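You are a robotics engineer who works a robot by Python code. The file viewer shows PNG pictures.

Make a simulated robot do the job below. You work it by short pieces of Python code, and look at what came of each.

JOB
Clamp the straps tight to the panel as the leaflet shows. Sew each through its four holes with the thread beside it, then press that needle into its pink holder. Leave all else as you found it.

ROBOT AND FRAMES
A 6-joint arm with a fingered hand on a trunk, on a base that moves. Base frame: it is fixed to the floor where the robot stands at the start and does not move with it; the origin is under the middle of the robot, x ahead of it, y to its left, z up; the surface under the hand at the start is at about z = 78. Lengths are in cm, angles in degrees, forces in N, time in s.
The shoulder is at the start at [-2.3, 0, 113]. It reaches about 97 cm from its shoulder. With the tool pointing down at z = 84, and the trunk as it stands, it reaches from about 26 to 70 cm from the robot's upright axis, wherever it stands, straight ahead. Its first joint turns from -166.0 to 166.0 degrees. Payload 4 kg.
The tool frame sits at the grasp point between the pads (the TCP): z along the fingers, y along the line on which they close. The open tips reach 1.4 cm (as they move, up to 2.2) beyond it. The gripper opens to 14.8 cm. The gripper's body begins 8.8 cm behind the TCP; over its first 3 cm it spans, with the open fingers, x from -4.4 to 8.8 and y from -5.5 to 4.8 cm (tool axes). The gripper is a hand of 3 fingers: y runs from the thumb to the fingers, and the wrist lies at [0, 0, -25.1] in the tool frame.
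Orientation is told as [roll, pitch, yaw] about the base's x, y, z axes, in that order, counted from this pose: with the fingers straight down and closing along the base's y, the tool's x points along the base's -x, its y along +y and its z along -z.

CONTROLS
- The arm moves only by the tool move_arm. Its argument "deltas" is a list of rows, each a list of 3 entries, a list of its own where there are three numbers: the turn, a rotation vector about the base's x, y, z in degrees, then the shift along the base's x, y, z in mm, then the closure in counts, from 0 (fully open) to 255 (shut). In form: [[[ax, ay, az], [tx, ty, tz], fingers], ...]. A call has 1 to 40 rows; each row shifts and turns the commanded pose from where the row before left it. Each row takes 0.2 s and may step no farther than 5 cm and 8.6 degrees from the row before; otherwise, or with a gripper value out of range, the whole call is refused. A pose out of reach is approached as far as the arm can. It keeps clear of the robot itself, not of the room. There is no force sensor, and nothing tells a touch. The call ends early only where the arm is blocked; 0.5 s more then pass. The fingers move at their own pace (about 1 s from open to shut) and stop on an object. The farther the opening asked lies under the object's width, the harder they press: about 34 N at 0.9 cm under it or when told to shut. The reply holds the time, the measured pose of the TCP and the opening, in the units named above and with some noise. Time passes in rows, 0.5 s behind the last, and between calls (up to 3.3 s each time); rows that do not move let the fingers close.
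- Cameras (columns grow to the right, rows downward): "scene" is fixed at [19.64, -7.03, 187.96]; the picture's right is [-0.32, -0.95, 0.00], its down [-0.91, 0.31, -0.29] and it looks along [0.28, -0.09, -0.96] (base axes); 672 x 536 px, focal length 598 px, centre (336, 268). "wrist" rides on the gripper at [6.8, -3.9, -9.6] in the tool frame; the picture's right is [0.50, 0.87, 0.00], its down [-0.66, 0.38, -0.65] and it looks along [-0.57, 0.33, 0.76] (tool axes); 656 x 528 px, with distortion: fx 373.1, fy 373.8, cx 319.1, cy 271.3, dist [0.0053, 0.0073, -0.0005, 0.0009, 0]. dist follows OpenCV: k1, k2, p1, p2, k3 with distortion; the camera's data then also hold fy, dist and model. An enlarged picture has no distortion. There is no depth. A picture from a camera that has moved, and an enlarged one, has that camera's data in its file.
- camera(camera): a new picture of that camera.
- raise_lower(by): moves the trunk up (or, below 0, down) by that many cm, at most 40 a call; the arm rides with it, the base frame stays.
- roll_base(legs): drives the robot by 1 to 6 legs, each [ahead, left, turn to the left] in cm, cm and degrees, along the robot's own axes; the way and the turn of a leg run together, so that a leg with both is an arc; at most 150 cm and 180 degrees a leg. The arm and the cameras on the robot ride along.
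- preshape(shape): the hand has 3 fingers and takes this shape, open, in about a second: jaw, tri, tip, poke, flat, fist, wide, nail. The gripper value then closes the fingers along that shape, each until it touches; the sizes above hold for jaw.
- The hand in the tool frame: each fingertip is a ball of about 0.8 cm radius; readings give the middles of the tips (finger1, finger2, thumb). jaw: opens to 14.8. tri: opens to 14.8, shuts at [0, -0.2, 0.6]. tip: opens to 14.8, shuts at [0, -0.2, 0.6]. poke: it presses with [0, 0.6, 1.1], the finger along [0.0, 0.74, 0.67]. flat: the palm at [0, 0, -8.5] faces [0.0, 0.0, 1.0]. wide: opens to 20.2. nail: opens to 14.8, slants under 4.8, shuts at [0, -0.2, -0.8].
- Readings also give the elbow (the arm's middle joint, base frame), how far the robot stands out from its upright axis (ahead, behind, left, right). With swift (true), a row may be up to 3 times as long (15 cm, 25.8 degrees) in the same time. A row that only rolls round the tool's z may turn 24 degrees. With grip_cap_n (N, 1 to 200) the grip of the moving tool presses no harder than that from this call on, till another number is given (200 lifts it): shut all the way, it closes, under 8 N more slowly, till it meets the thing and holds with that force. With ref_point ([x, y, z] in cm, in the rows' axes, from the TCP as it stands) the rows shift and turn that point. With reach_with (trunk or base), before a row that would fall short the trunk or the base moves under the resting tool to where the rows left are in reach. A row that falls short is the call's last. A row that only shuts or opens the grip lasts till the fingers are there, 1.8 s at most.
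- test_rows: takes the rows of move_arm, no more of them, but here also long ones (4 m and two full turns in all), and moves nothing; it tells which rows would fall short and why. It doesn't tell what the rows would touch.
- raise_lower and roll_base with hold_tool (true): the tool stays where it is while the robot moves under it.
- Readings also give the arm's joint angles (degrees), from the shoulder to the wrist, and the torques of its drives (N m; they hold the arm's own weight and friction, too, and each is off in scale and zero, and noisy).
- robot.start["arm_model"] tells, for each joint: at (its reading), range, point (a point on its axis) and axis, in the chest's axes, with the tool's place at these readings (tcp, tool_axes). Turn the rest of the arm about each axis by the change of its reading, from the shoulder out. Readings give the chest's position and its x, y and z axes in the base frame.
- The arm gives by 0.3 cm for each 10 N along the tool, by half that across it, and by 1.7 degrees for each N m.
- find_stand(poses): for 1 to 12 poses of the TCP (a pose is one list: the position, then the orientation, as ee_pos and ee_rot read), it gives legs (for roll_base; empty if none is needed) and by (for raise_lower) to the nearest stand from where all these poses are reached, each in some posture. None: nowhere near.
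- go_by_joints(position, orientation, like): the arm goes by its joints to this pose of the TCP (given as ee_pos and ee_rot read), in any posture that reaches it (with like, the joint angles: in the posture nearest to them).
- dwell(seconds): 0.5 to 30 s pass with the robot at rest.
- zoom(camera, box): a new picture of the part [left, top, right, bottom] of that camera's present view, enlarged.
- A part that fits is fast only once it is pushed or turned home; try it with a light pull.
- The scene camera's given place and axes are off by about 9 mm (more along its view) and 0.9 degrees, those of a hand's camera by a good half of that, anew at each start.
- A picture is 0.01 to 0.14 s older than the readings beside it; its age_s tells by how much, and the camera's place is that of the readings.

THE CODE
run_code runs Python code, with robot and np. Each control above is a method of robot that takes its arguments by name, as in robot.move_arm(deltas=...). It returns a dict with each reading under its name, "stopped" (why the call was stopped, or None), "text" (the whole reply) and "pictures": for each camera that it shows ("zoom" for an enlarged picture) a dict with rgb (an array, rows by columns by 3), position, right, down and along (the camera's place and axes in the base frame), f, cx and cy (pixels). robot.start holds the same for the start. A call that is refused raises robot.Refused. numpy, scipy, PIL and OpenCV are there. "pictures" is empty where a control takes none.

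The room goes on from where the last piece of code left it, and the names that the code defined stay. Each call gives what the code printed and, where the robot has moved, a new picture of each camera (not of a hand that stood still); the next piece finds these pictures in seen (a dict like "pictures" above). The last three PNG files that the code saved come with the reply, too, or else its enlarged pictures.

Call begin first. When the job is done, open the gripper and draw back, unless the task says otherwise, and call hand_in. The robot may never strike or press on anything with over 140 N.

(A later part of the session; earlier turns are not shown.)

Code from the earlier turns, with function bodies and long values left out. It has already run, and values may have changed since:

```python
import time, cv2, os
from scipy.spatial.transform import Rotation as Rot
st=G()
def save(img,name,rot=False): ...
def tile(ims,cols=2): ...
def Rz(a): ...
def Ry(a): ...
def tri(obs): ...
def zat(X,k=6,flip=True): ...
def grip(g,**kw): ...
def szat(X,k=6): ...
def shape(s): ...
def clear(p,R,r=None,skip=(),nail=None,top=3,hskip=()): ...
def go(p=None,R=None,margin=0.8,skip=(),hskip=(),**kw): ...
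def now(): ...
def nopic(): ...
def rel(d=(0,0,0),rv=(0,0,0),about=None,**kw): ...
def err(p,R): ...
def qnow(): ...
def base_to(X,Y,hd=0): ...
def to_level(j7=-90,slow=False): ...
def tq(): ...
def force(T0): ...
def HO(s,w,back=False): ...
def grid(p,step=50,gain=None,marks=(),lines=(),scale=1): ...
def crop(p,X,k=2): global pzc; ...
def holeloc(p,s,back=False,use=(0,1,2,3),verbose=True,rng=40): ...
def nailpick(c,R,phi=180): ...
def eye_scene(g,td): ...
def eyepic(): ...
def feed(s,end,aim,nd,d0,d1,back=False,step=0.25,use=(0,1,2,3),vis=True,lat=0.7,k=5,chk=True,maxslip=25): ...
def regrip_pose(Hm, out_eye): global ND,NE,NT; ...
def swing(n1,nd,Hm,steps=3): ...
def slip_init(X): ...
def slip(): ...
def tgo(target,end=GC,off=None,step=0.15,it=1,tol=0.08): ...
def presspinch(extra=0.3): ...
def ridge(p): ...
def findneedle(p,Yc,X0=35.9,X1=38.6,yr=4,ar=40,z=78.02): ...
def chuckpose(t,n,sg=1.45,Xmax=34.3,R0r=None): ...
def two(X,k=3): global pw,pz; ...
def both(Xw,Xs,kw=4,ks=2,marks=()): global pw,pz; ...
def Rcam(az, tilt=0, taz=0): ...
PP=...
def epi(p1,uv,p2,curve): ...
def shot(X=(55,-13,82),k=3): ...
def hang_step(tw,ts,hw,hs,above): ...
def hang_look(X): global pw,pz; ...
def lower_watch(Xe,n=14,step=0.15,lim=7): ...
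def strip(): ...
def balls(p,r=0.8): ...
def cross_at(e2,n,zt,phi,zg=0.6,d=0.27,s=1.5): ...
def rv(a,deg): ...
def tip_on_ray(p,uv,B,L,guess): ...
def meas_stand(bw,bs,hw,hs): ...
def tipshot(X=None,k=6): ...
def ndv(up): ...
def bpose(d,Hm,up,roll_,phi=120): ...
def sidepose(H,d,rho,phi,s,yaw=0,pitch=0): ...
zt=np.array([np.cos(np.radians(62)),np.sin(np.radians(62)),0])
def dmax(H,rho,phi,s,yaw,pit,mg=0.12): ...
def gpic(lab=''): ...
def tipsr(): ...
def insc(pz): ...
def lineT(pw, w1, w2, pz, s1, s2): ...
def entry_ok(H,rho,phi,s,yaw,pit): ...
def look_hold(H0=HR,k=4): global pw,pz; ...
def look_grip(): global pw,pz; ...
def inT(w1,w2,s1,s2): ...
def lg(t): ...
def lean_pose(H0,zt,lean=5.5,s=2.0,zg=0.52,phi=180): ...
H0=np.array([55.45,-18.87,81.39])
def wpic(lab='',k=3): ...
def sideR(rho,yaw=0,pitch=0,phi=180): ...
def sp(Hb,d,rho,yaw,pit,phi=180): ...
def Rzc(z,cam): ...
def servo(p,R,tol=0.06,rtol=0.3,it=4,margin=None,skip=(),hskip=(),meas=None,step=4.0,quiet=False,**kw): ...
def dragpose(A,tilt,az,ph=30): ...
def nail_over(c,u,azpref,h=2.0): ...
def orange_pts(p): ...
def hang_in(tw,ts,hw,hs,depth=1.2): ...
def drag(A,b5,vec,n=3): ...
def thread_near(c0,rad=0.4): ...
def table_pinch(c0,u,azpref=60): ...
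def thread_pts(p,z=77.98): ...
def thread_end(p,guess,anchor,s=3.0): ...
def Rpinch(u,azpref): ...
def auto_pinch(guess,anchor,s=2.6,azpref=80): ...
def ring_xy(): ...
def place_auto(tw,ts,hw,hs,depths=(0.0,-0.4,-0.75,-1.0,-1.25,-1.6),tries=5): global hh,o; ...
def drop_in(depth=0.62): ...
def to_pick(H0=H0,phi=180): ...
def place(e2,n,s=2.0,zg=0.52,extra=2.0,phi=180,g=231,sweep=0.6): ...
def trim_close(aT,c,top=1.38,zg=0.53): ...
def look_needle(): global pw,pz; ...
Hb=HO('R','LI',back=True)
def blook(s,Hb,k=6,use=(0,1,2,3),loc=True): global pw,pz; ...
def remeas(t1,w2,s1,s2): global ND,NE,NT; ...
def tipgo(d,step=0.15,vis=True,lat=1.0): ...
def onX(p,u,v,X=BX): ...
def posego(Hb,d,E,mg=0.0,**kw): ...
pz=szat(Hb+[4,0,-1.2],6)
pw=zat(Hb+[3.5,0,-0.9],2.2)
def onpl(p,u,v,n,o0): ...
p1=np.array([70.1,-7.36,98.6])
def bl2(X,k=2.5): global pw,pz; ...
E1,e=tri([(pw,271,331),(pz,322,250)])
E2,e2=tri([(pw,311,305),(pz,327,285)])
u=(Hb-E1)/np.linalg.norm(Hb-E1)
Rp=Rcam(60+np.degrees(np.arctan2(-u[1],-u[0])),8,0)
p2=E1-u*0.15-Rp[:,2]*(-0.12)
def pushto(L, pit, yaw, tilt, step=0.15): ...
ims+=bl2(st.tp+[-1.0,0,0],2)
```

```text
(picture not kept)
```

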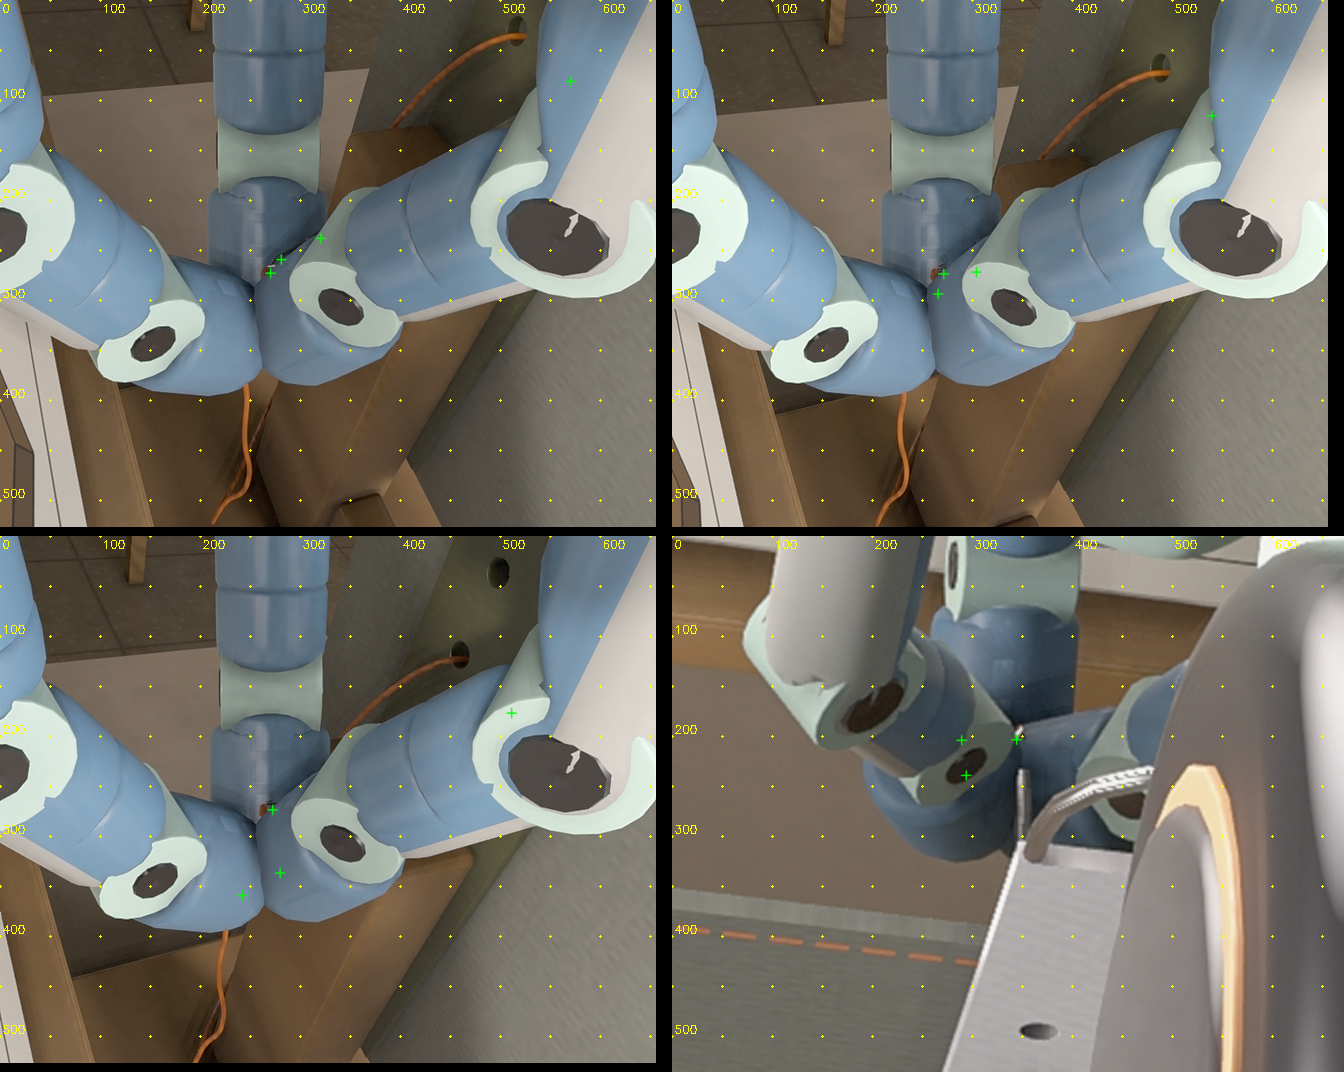

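```python
ims=[]
def fpic(Hf,k=6): return grid(crop(szat(Hf,k),Hf,2),gain=1.3)
Hf=HO('R','LI')
for L,pit,yaw,tilt in ((4.2,8,5,14),(3.4,6,3,17),(2.7,4,2,19),(2.15,3,0,20)):
    pushto(L,pit,yaw,tilt,step=0.18); ims.append(fpic(Hf+[-1.5,0,0])[:,168:504])
ims=[np.hstack(ims[:2]),np.hstack(ims[2:])]+bl2(st.tp+[-1.0,0,0],2)
nopic(); save(tile(ims,2),'a.png')
```

```text
4.2 [-0.02 -0.05 -0.13] (1.29, 'postR', 'thtip') ([0.76, 0.52, 0.46], [0.82, 0.65, 0.61])
3.4 [0.18 0.14 0.01] (1.18, 'postR', 'f2tip') ([0.76, 0.52, 0.46], [0.82, 0.65, 0.61])
2.7 [-0.24  0.04 -0.02] (1.05, 'GR', 'thtip') ([0.76, 0.52, 0.46], [0.82, 0.65, 0.61])
2.15 [0.21 0.07 0.05] (0.52, 'GR', 'f2tip') ([0.76, 0.52, 0.46], [0.82, 0.65, 0.61])
at 6987 s; pictures: scene, wrist, z.png, a.png
```

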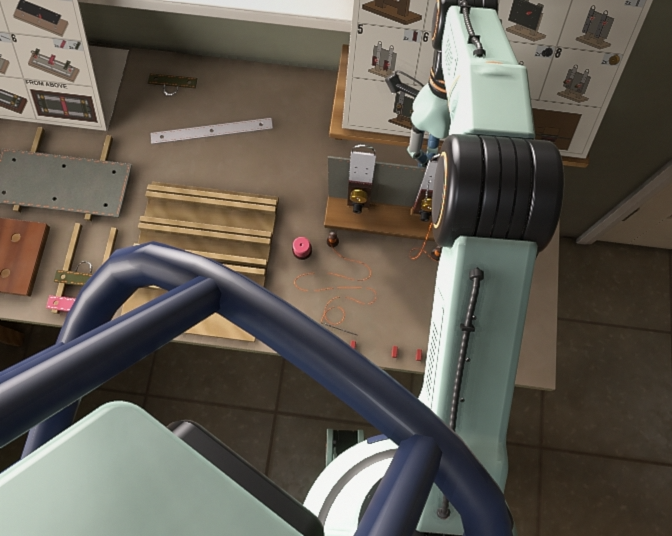

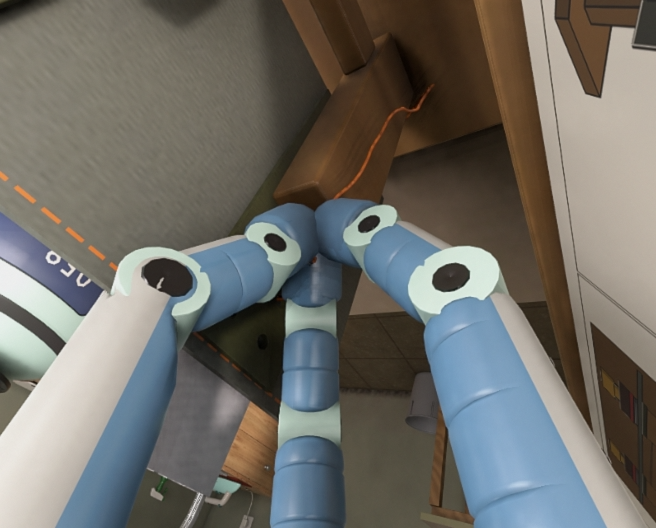

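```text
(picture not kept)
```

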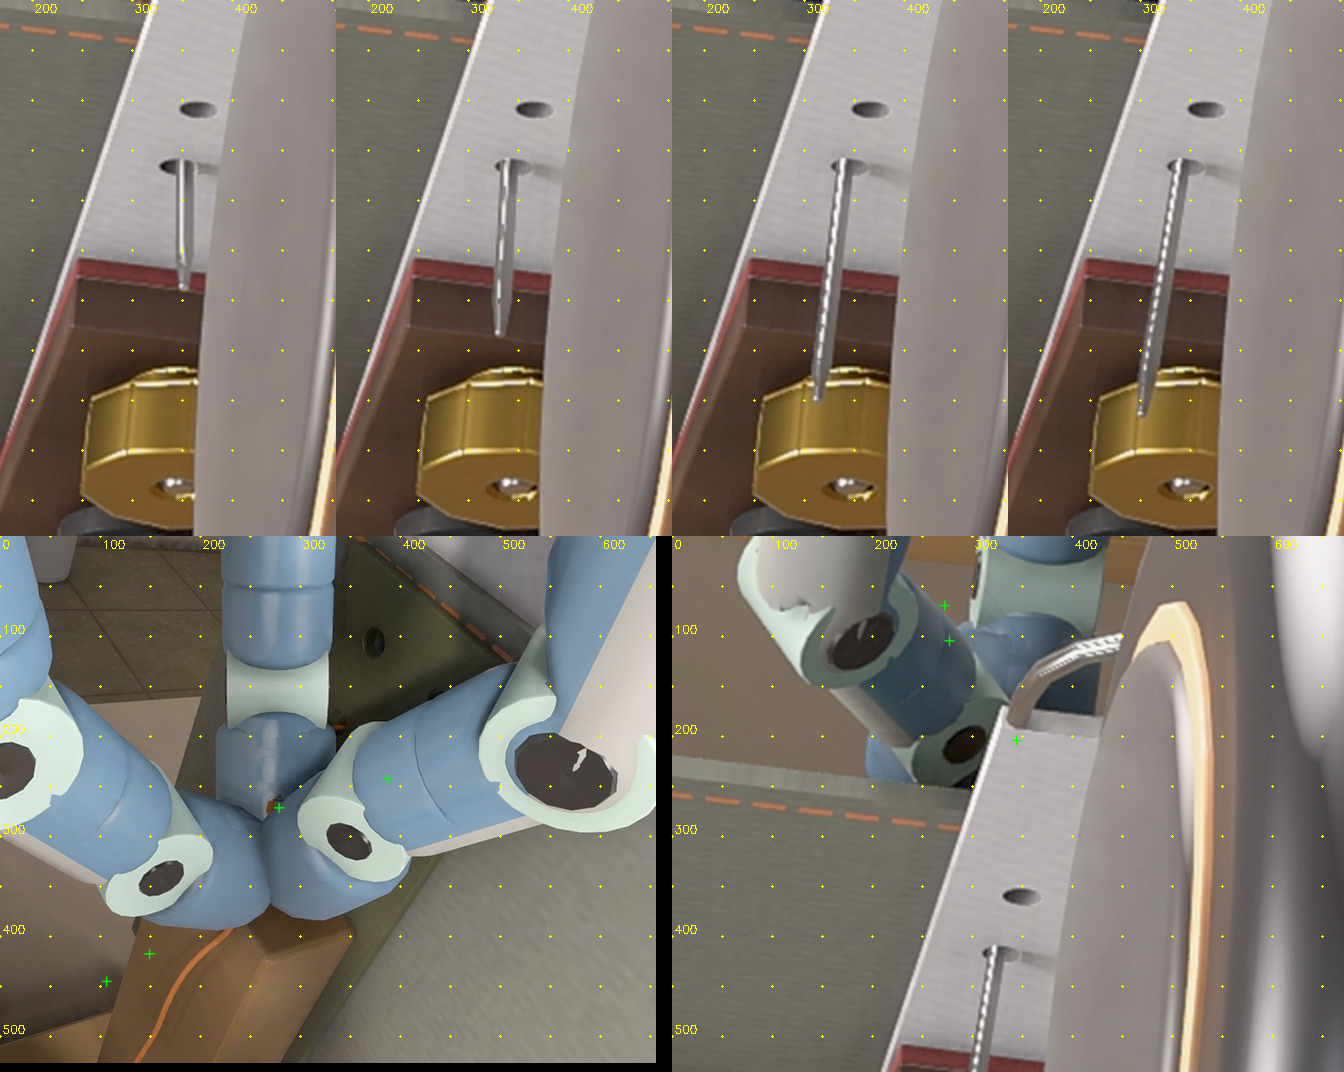

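```python
rel([-0.4,0,0.1],step=0.12); now(); print((st.tp-Hb).round(2),clear(st.tp,st.tR,top=1)); ims=[fpic(Hf+[-1.5,0,0])[:,168:504]]
grip(236,grip_cap_n=3); robot.dwell(seconds=1.0); ims.append(fpic(Hf+[-1.5,0,0])[:,168:504]); ims=[np.hstack(ims)]+bl2(st.tp+[-1.0,0,0],2)[:1]
nopic(); save(tile(ims,2),'a.png')
```

```text
[ 1.92 -0.11 -0.22] [(0.3, 'GR', 'thtip')]
at 6995 s; pictures: scene, wrist, z.png, a.png
```

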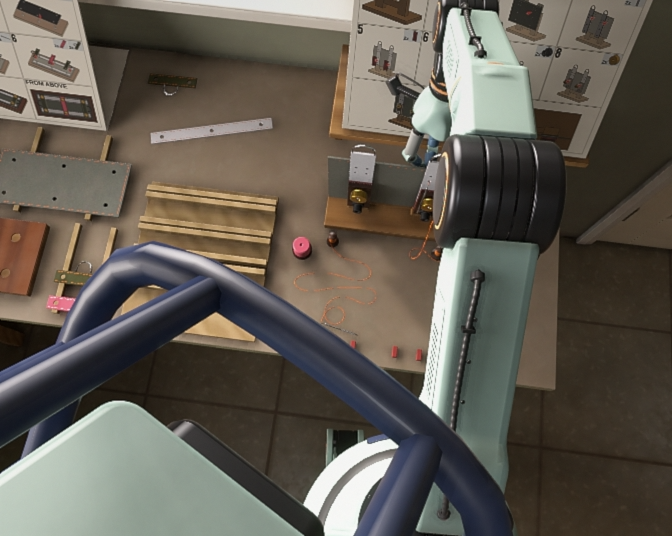

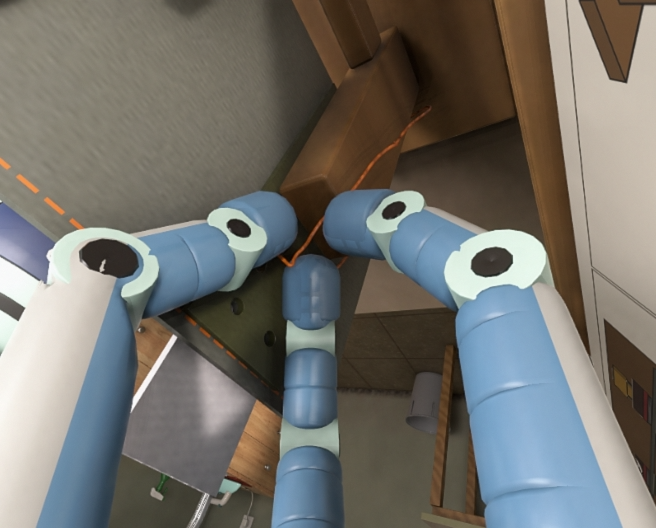

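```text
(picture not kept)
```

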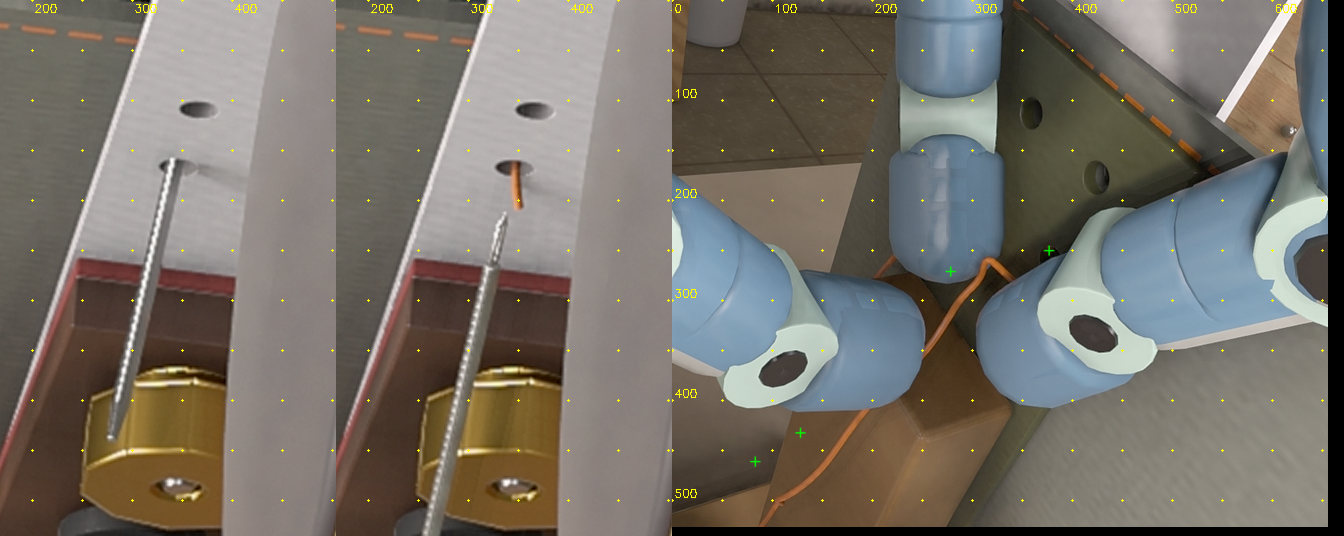

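```python
rel(-st.tR[:,2]*2.5+[0.3,0,0],step=0.5); now(); b0=grid(zat(Hb+[0.8,0,-1],2.5),gain=1.4)
go([68.6,-9,103.5],Rcam(60,10,0),margin=0.2,quiet=True,step=1.5); go([67.5,-9.5,110.5],Rcam(60,5,0),margin=0.2,quiet=True,step=1.5)
go([58,-11,110],Rcam(100,15,180),margin=0.5,quiet=True,step=2); go([56.5,-10,101],Rcam(110,30,180),margin=0.5,quiet=True,step=2); now()
X=Hf+[-1.5,0,-3]; pw=zat(X,2); pz=crop(szat(X,6),X,1); print(qnow().round(0))
nopic(); save(tile([grid(pw,gain=1.4),grid(pz,gain=1.3),b0],2),'a.png')
```

```text
Traceback (most recent call last):
  File "code30", line 49, in go
    return mv(p,R,**kw)
  File "code12", line 3, in mv
    return move(None if pW is None else w2b(pW), None if RWt is None else RW@RWt, **kw)
  File "code6", line 18, in move
    r=send(rows_to(st.p,st.R,p,R,g,step,astep,n),**kw)
  File "code18", line 11, in send
    if 'every row is in reach' not in t: raise RuntimeError(t)
                                         ^^^^^^^^^^^^^^^^^^^^^
RuntimeError: would fall short: row 5 (row 5: the arm can't take that pose from this posture; short by 0.7 cm and 1.0 degrees; another posture of the arm reaches the last pose; with reach_with the robot looks for a place from which the rows are in reach)
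fingertips at the last pose, as now bent (base frame): [[48.1, -33.2, 100.9], [46.7, -35.1, 100.7], [46.0, -33.1, 99.8]]
at 7006 s; pictures: scene, wrist, 9899_zoom.png
```

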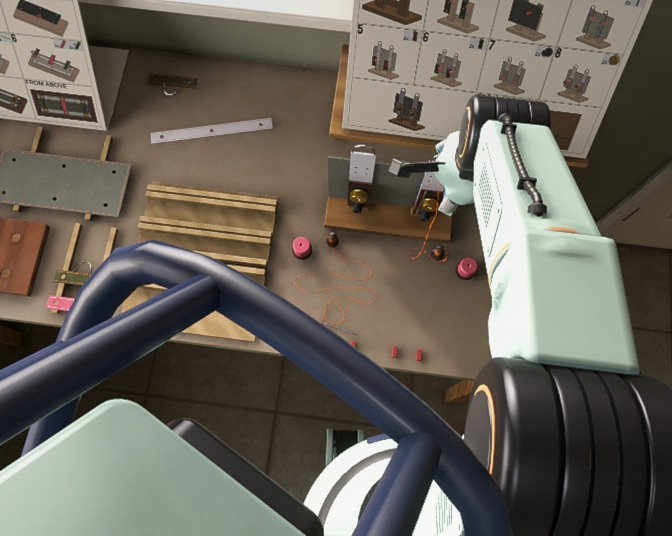

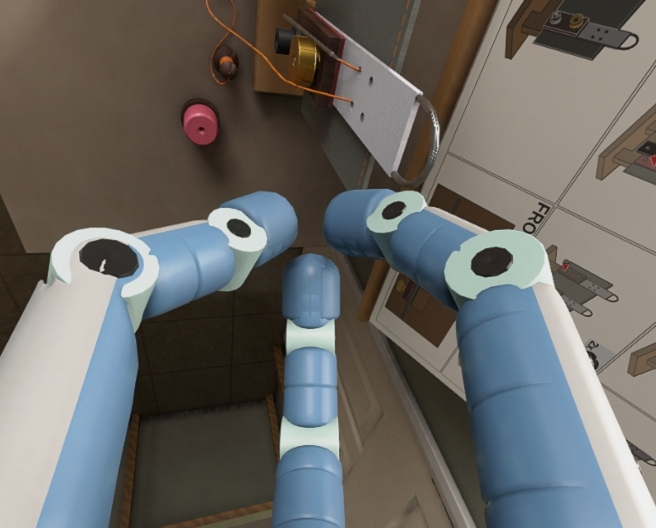

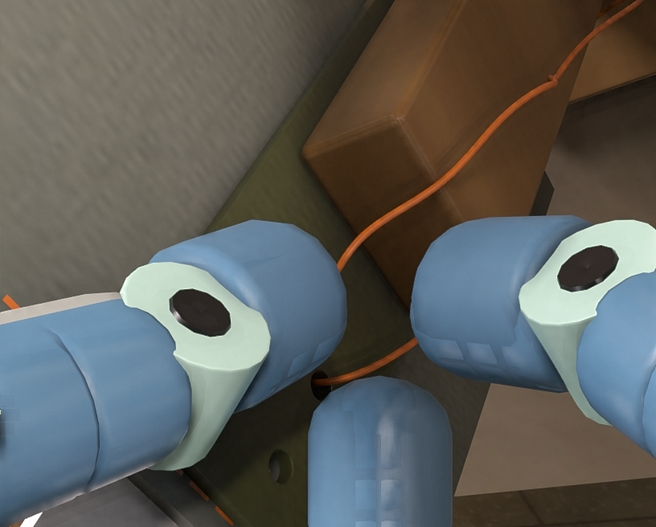

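```python
now(); X=Hf+[-1.5,0,-3]; pw=zat(X,4); nopic(); save(grid(pw,gain=1.4),'a.png'); print(qnow().round(0), zt, PP)
```

```text
[  2.   2. 120.  -0.  38.  21.] [0.469 0.883 0.   ] [-0.346 -0.2    0.6  ]
at 7010 s; pictures: scene, wrist, z.png, a.png
```

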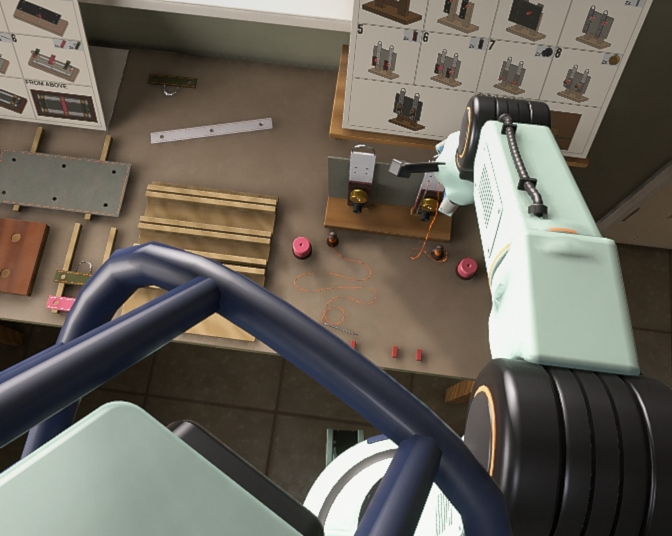

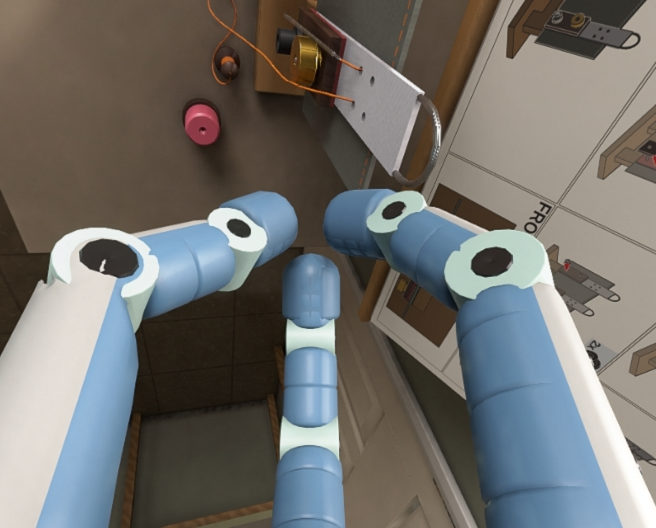

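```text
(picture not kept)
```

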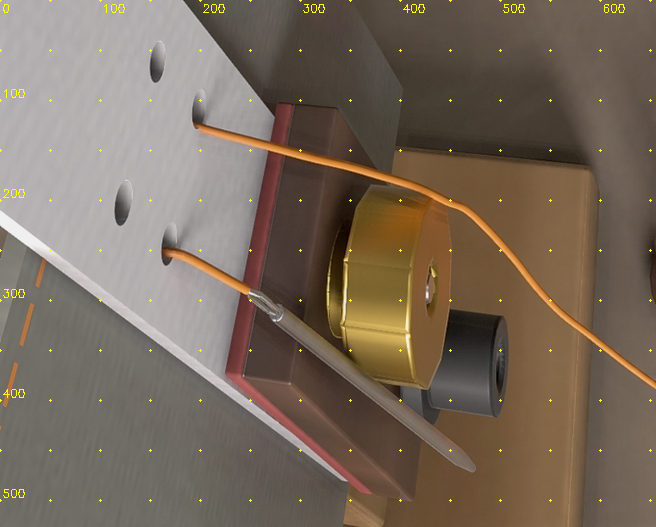

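```python
go([54,-11,110],Rcam(90,5,180),quiet=True); base_to(-8,-10.5); now(); print(st.tp.round(1))
to_level(0); print(st.tp.round(1),st.tR.round(2),qnow().round(0))
```

```text
base [ -7.78 -10.79   0.  ] 2.2799999999999976 None
[ 31.7 -10.8 110.2]
t 7022.1 W [ 38.34  -9.47 109.09] [  18.1    5.  -102.2] w 1.15 J [0, 5, 119, 0, 32, 15]
t 7024.9 W [ 49.89  -8.88 107.73] [ 87.3   0.3 -88. ] w 1.15 J [0, 32, 135, 0, -80, 0]
[ 49.9  -8.8 107.8] [[-0.03  0.05  1.  ]
 [ 1.   -0.    0.03]
 [ 0.    1.   -0.05]] [ -0.  32. 135.   0. -80.   0.]
at 7026 s; pictures: scene, wrist
```

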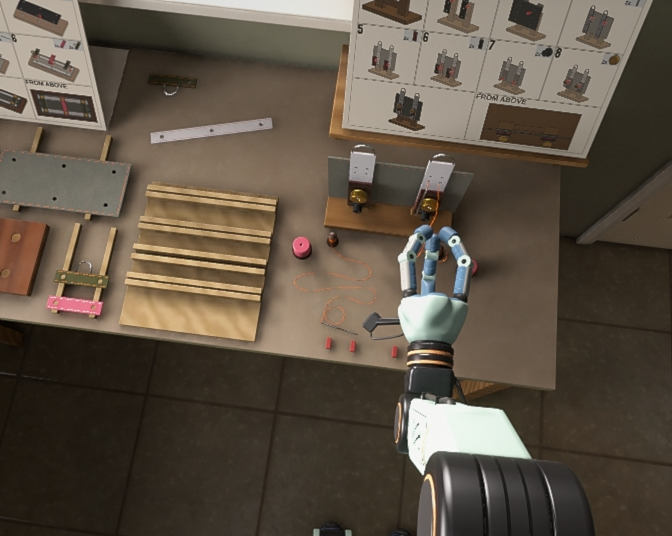

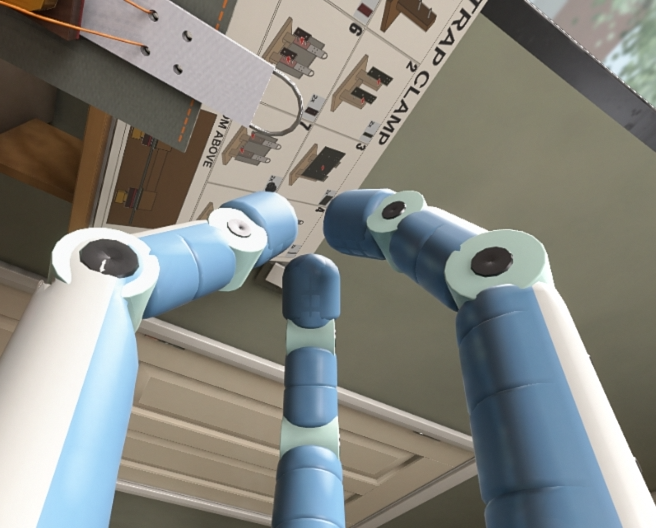

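```python
def Rlev(roll=60,pitch=0,yaw=0):
    return Rz(yaw)@Ry(pitch)@Rot.from_rotvec([roll,0,0],degrees=True).as_matrix()@np.array([[0,0,1],[1,0,0],[0,1,0.]])
shape('nail'); grip(224,grip_cap_n=5); Rl=Rlev(60,6)
print(Rl[:,2])
for z in (96.6,96.9,97.2): print(z,clear([63.5,-8.35,z],Rl,skip=('SR',)))
go([57,-8.4,99],Rl,quiet=True,step=3); servo([60.8,-8.4,97.4],Rl,it=2,step=1.5,margin=0.3)
X=Hf+[-0.4,0,-1]; pw=holeloc(zat(X,4),'R',False,use=(0,1,2,3)); pz=crop(szat(X,6),X,3); print(tipsr())
nopic(); save(tile([grid(pw,gain=1.2,marks=[Hf,HO('R','LO')]),grid(pz,gain=1.2,marks=[Hf])]),'a.png')
```

```text
[ 0.995  0.    -0.105]
96.6 [(-0.17, 'PJ', 'f1tip'), (0.02, 'BR', 'f22'), (0.13, 'GR', 'f1tip')]
96.9 [(-0.17, 'PJ', 'f1tip'), (0.13, 'GR', 'f1tip'), (0.25, 'BR', 'f22')]
97.2 [(-0.17, 'PJ', 'f1tip'), (0.13, 'GR', 'f1tip'), (0.51, 'BR', 'f22')]
servo 2 at [60.76 -8.41 97.36] err [0.04 0.01 0.04] [-0.35 -0.07  0.04] w 1.82
holeloc [-0.033 -0.005  0.087] score 0.047 (8, 1)
([1.65, 1.69, 1.73], [-0.8, -0.75, -0.85])
at 7040 s; pictures: scene, wrist, z.png, a.png
```

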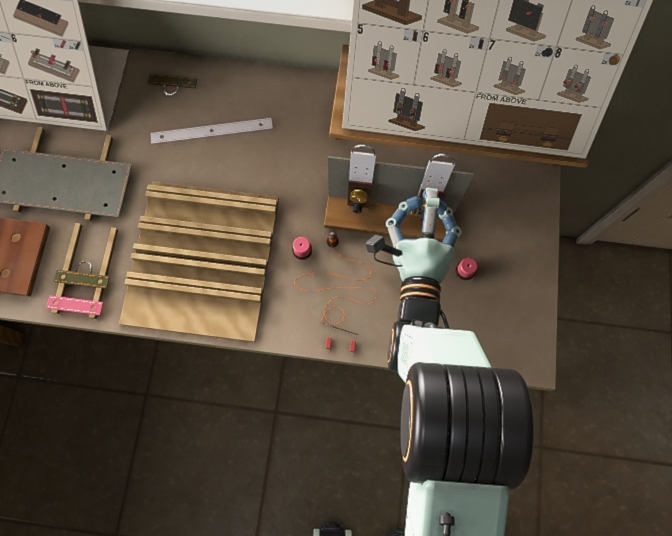

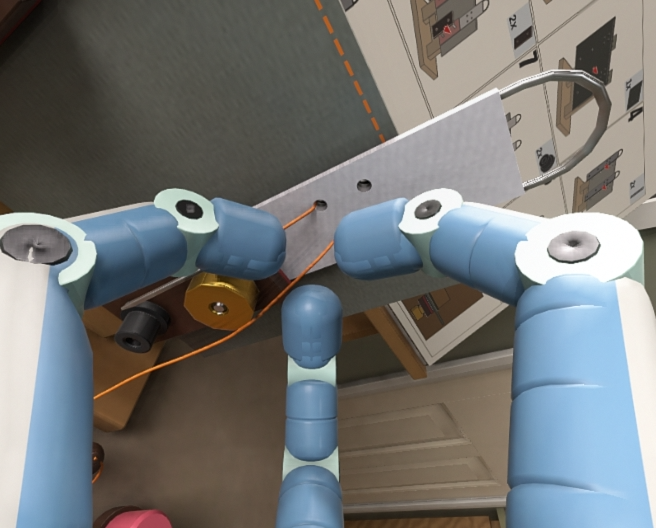

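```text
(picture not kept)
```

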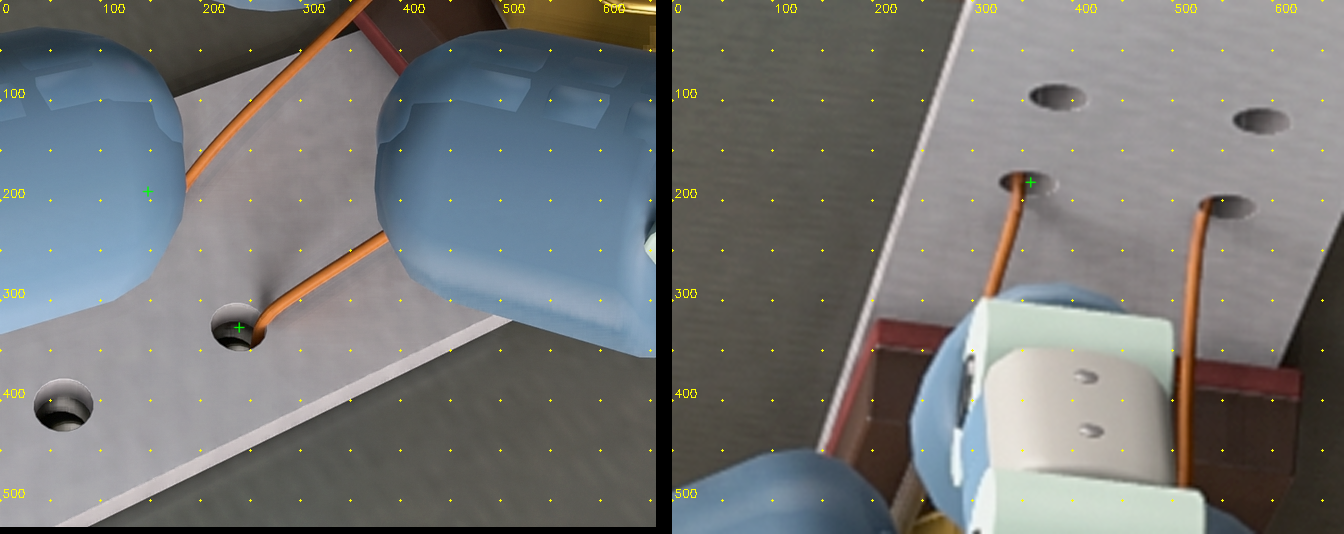

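```python
for uv in ((290,297),(335,267),(380,237)): x,e=epi(pw,uv,pz,[(347,178),(340,225),(318,295),(300,350)]); print(x.round(2),e)
off=pw['tp']-st.tp; Rl=Rlev(60,2); y0=x[1]
grip(230); servo(np.array([62.6,y0,97.0])-off,Rl,it=2,step=0.5,quiet=True); T0=tq(); servo(np.array([63.4,y0,97.0])-off,Rl,it=1,step=0.2); print(force(T0).round(1),tipsr())
a0=grid(zat(X,4),gain=1.2); grip(255,grip_cap_n=4); robot.dwell(seconds=0.6); now(); print(tipsr(),st.tp.round(2))
rel([-1.5,0,0.5],step=0.25); now(); a1=grid(zat(X+[-0.5,0,0],2.5),gain=1.2); a2=grid(szat(X,6),gain=1.2)
nopic(); save(tile([a0,a1,a2],2),'a.png')
```

```text
[63.35 -8.29 97.05] [0.001, 0.001]
[63.1  -8.25 96.62] [0.001, 0.001]
[62.84 -8.21 96.19] [0.0, 0.0]
servo 1 at [63.59 -8.2  96.86] err [-0.16 -0.    0.05] [ 0.25 -0.13  0.15] w 1.46
[-3.  -0.5  0.7] ([1.48, 1.51, 1.52], [-0.86, -0.81, -0.79])
([0.69, 0.73, 0.49], [-0.77, -0.67, -0.63]) [63.43 -8.13 96.78]
at 7056 s; pictures: scene, wrist, z.png, a.png
```

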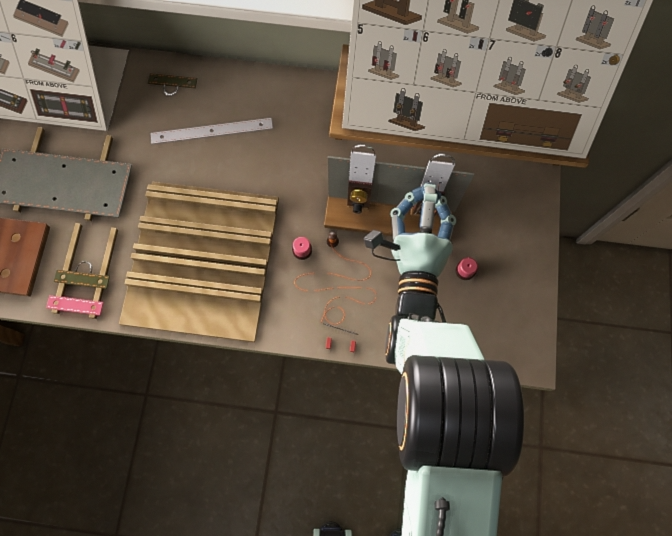

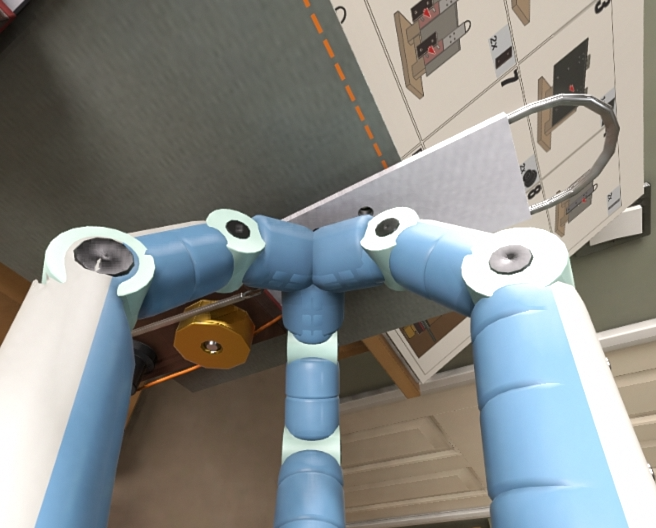

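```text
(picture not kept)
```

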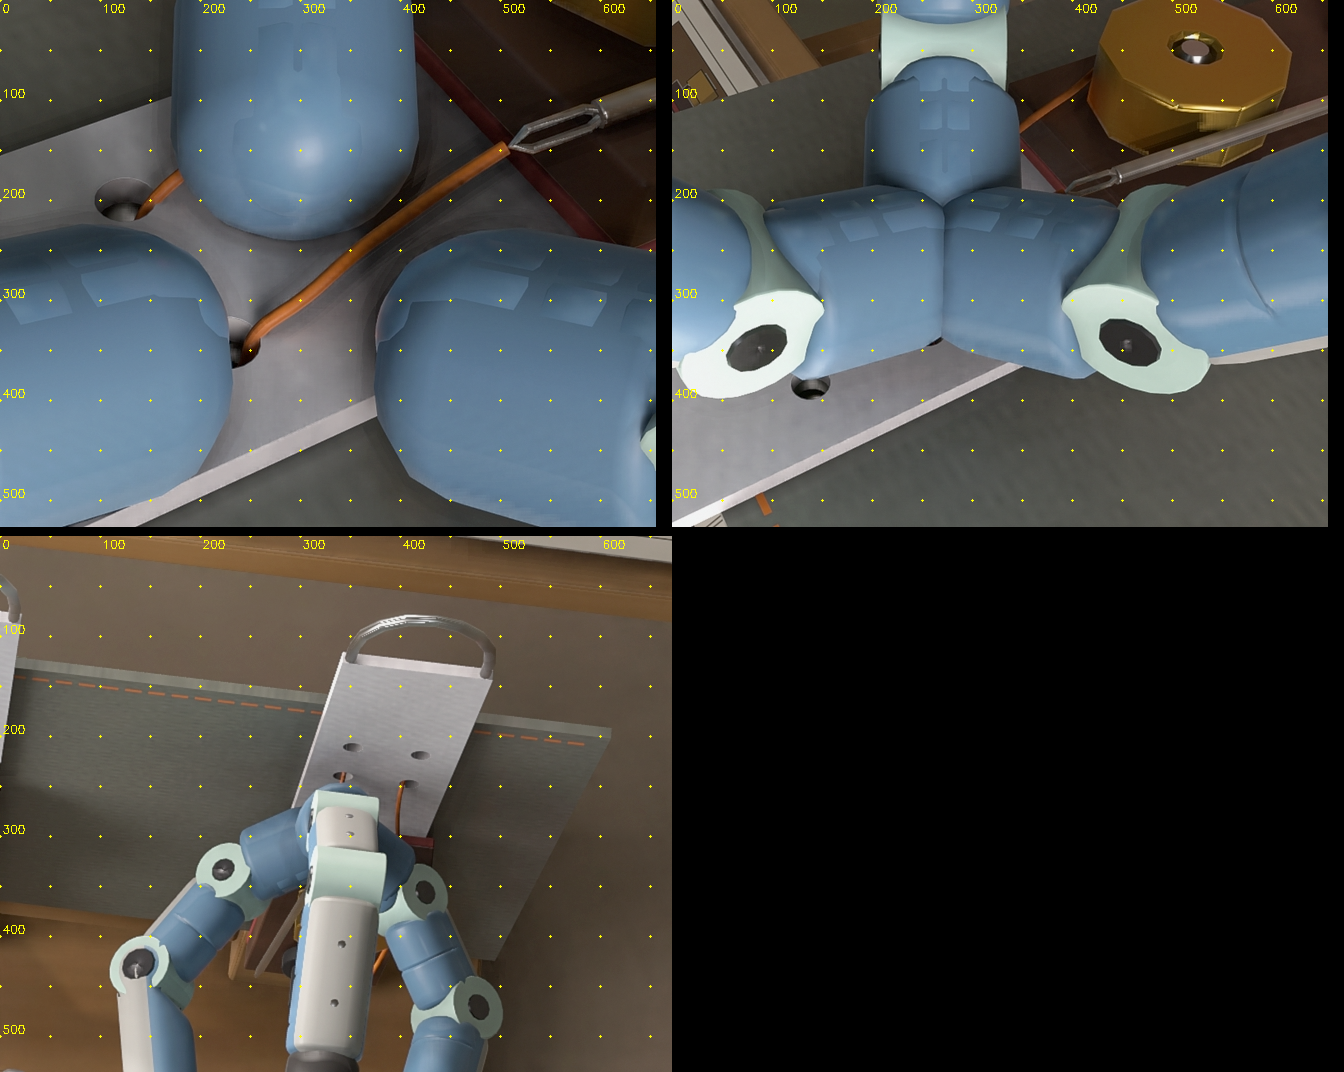

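```python
def dist(): return np.linalg.norm(st.tp-Hf)
ims=[]
def dpic():
    now(); print('drawn %.1f'%dist(),st.tp.round(1),tipsr()); return cv2.resize(grid(szat(np.array([58,-10,92]),3),gain=1.2),None,fx=0.66,fy=0.66)
rel([-5,0.5,1.5],step=0.5); ims.append(dpic()); w=grid(zat(st.tp+[0,0,-3],1.6),gain=1.2)
rel([-7,1,4],step=0.8); ims.append(dpic())
rel([-4,2,6],step=0.8); ims.append(dpic())
nopic(); save(tile(ims,3),'a.png'); save(w,'b.png')
```

```text
drawn 6.8 [56.9 -7.8 98.8] ([0.69, 0.73, 0.49], [-0.77, -0.67, -0.63])
drawn 14.7 [ 50.   -6.7 102.9] ([0.69, 0.73, 0.49], [-0.77, -0.67, -0.63])
drawn 21.2 [ 46.   -4.7 108.8] ([0.69, 0.73, 0.49], [-0.77, -0.67, -0.63])
at 7070 s; pictures: scene, wrist, z.png, a.png, b.png
```

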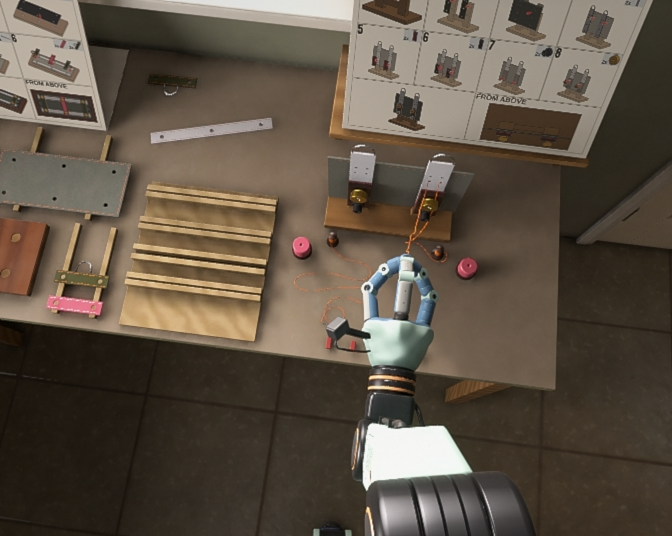

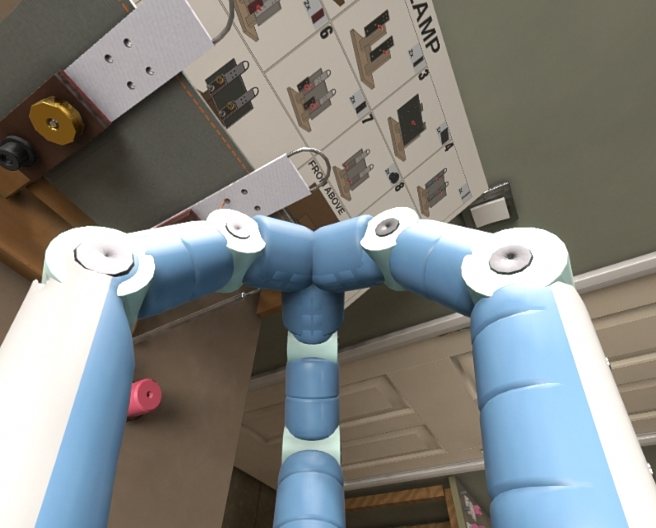

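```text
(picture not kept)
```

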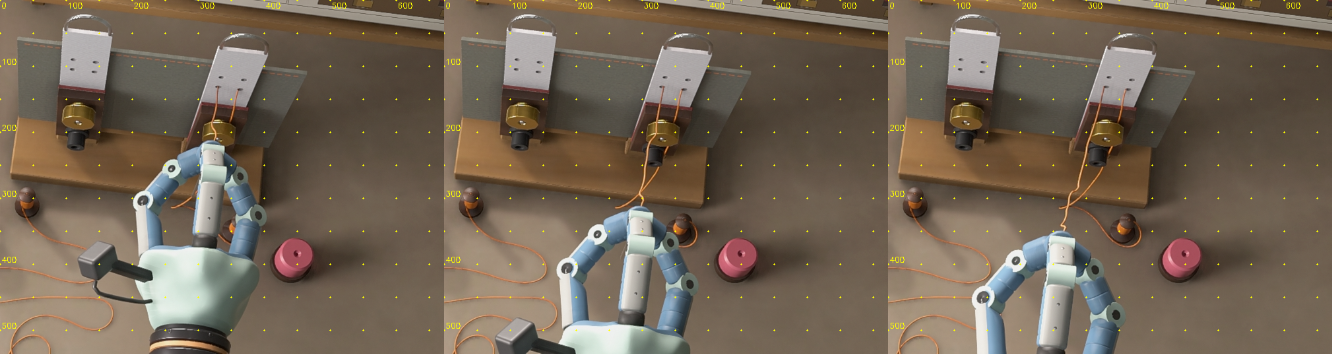

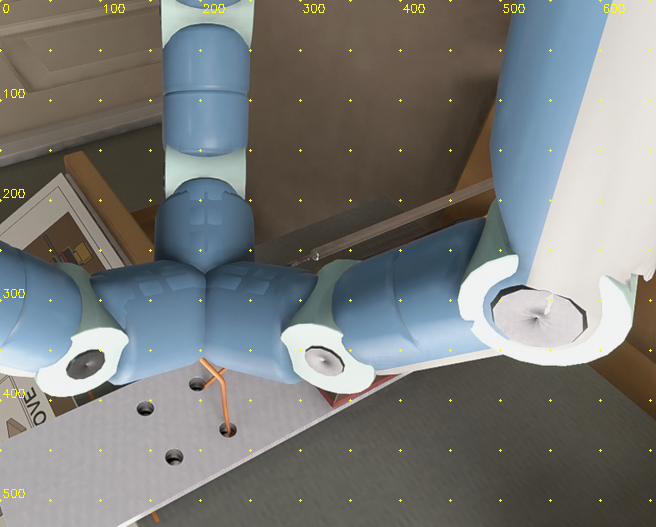

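```python
ims=[]
def dpic():
    now(); print('drawn %.1f'%dist(),st.tp.round(1),tipsr()); return grid(szat(np.array([59,-10,88]),5),gain=1.2)[:,110:550]
for d in ([-1.5,2,5],[-0.5,1.5,4],[0,1,3.5]):
    rel(d,step=0.7); ims.append(dpic())
nopic(); save(tile(ims,3),'a.png')
```

```text
drawn 25.8 [ 44.5  -2.8 113.8] ([0.69, 0.73, 0.49], [-0.77, -0.67, -0.63])
drawn 28.9 [ 44.1  -1.4 117.7] ([0.69, 0.73, 0.49], [-0.77, -0.67, -0.63])
drawn 31.9 [ 44.1  -0.3 121.4] ([0.69, 0.73, 0.49], [-0.77, -0.67, -0.63])
at 7081 s; pictures: scene, wrist, z.png, a.png
```

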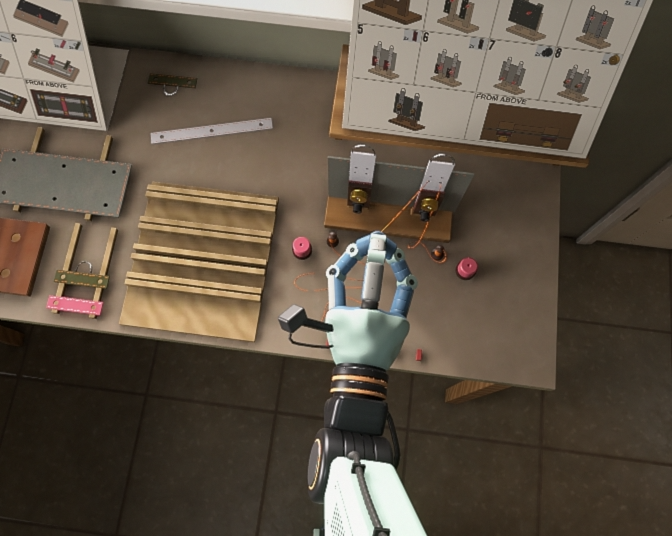

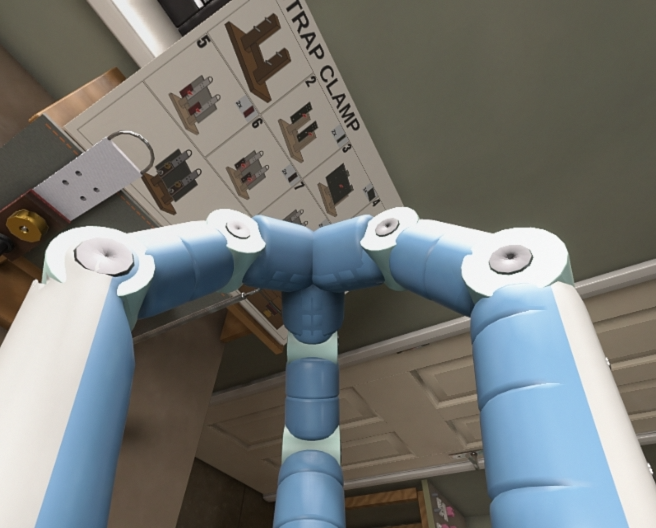

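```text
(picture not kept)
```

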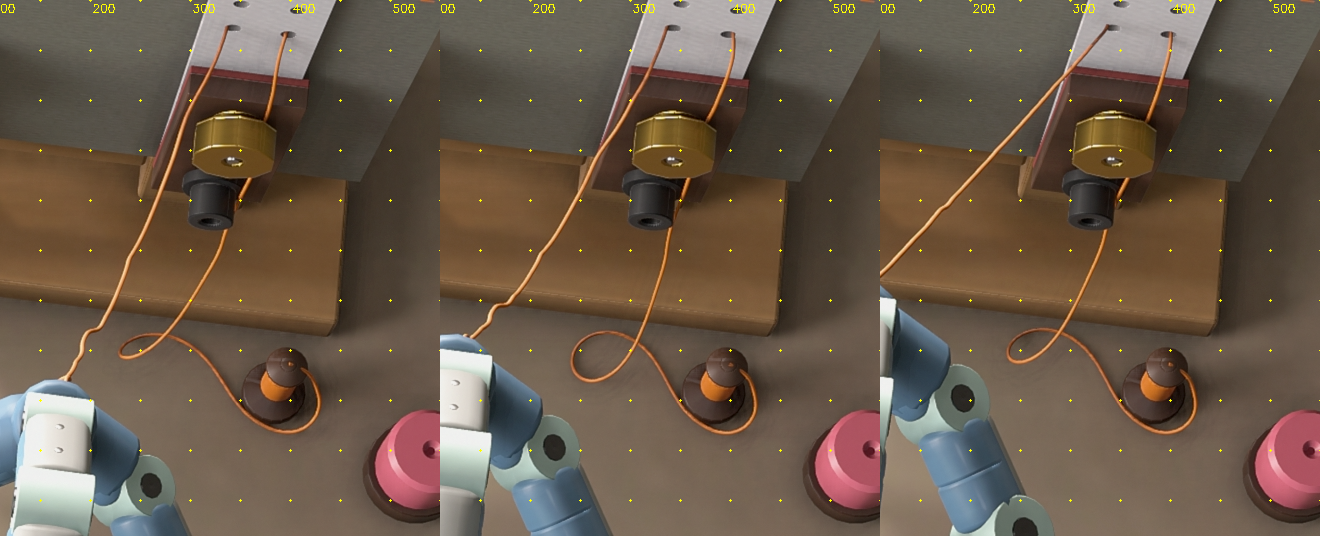

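```python
ims=[]
for d in ([0,1,3],[0,1,3],[0,0.7,2.5]):
    rel(d,step=0.5); ims.append(dpic())
nopic(); save(tile(ims,3),'a.png')
```

```text
drawn 34.4 [ 44.1   0.8 124.3] ([0.69, 0.73, 0.49], [-0.77, -0.67, -0.63])
drawn 37.2 [ 44.    1.7 127.4] ([0.69, 0.73, 0.49], [-0.77, -0.67, -0.63])
drawn 39.4 [ 44.    2.3 130. ] ([0.69, 0.73, 0.49], [-0.77, -0.67, -0.63])
at 7092 s; pictures: scene, wrist, z.png, a.png
```

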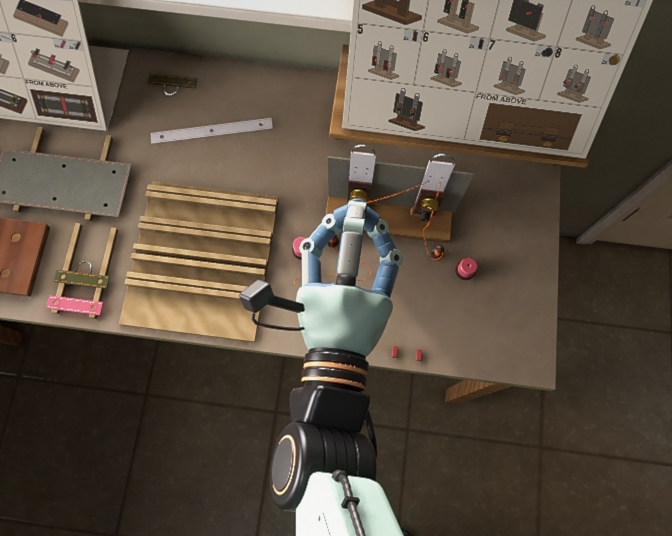

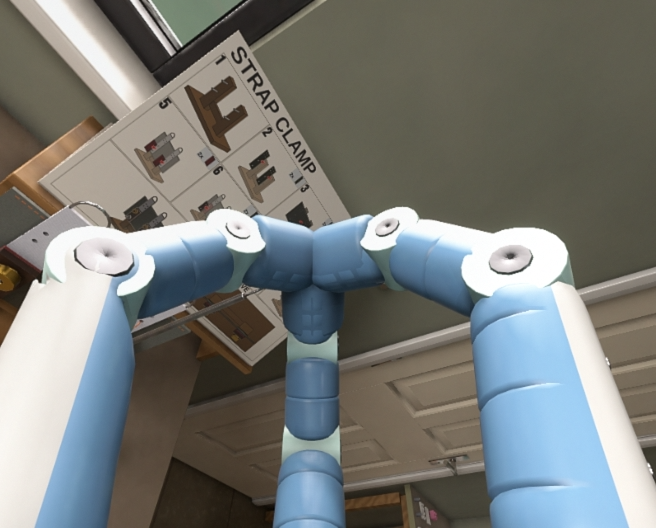

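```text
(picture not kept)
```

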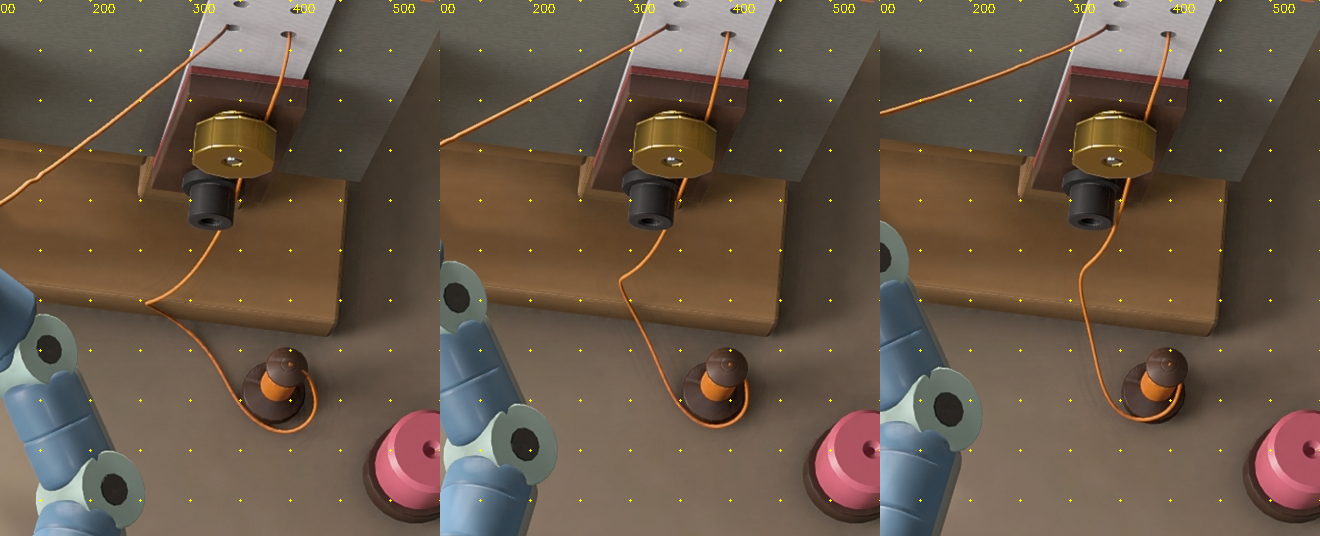

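```python
go([44,-10,112],Rl,quiet=True,step=2); go([47,-19,98],Rl,quiet=True,step=2); go([H0[0],H0[1],93.5],Rl,quiet=True,step=1.0); robot.dwell(seconds=1.5); now(); print(qnow().round(0))
pw=zat(st.tp+[0,0,-8.5],3); pz=crop(szat(st.tp+[0,0,-8.5],6),st.tp+[0,0,-8.5],2); nopic(); save(tile([grid(pw,gain=1.3,marks=[H0]),grid(pz,gain=1.3,marks=[H0])]),'a.png')
```

```text
[ 13.  59. 114. -11. -86.  61.]
at 7106 s; pictures: scene, wrist, z.png, a.png
```

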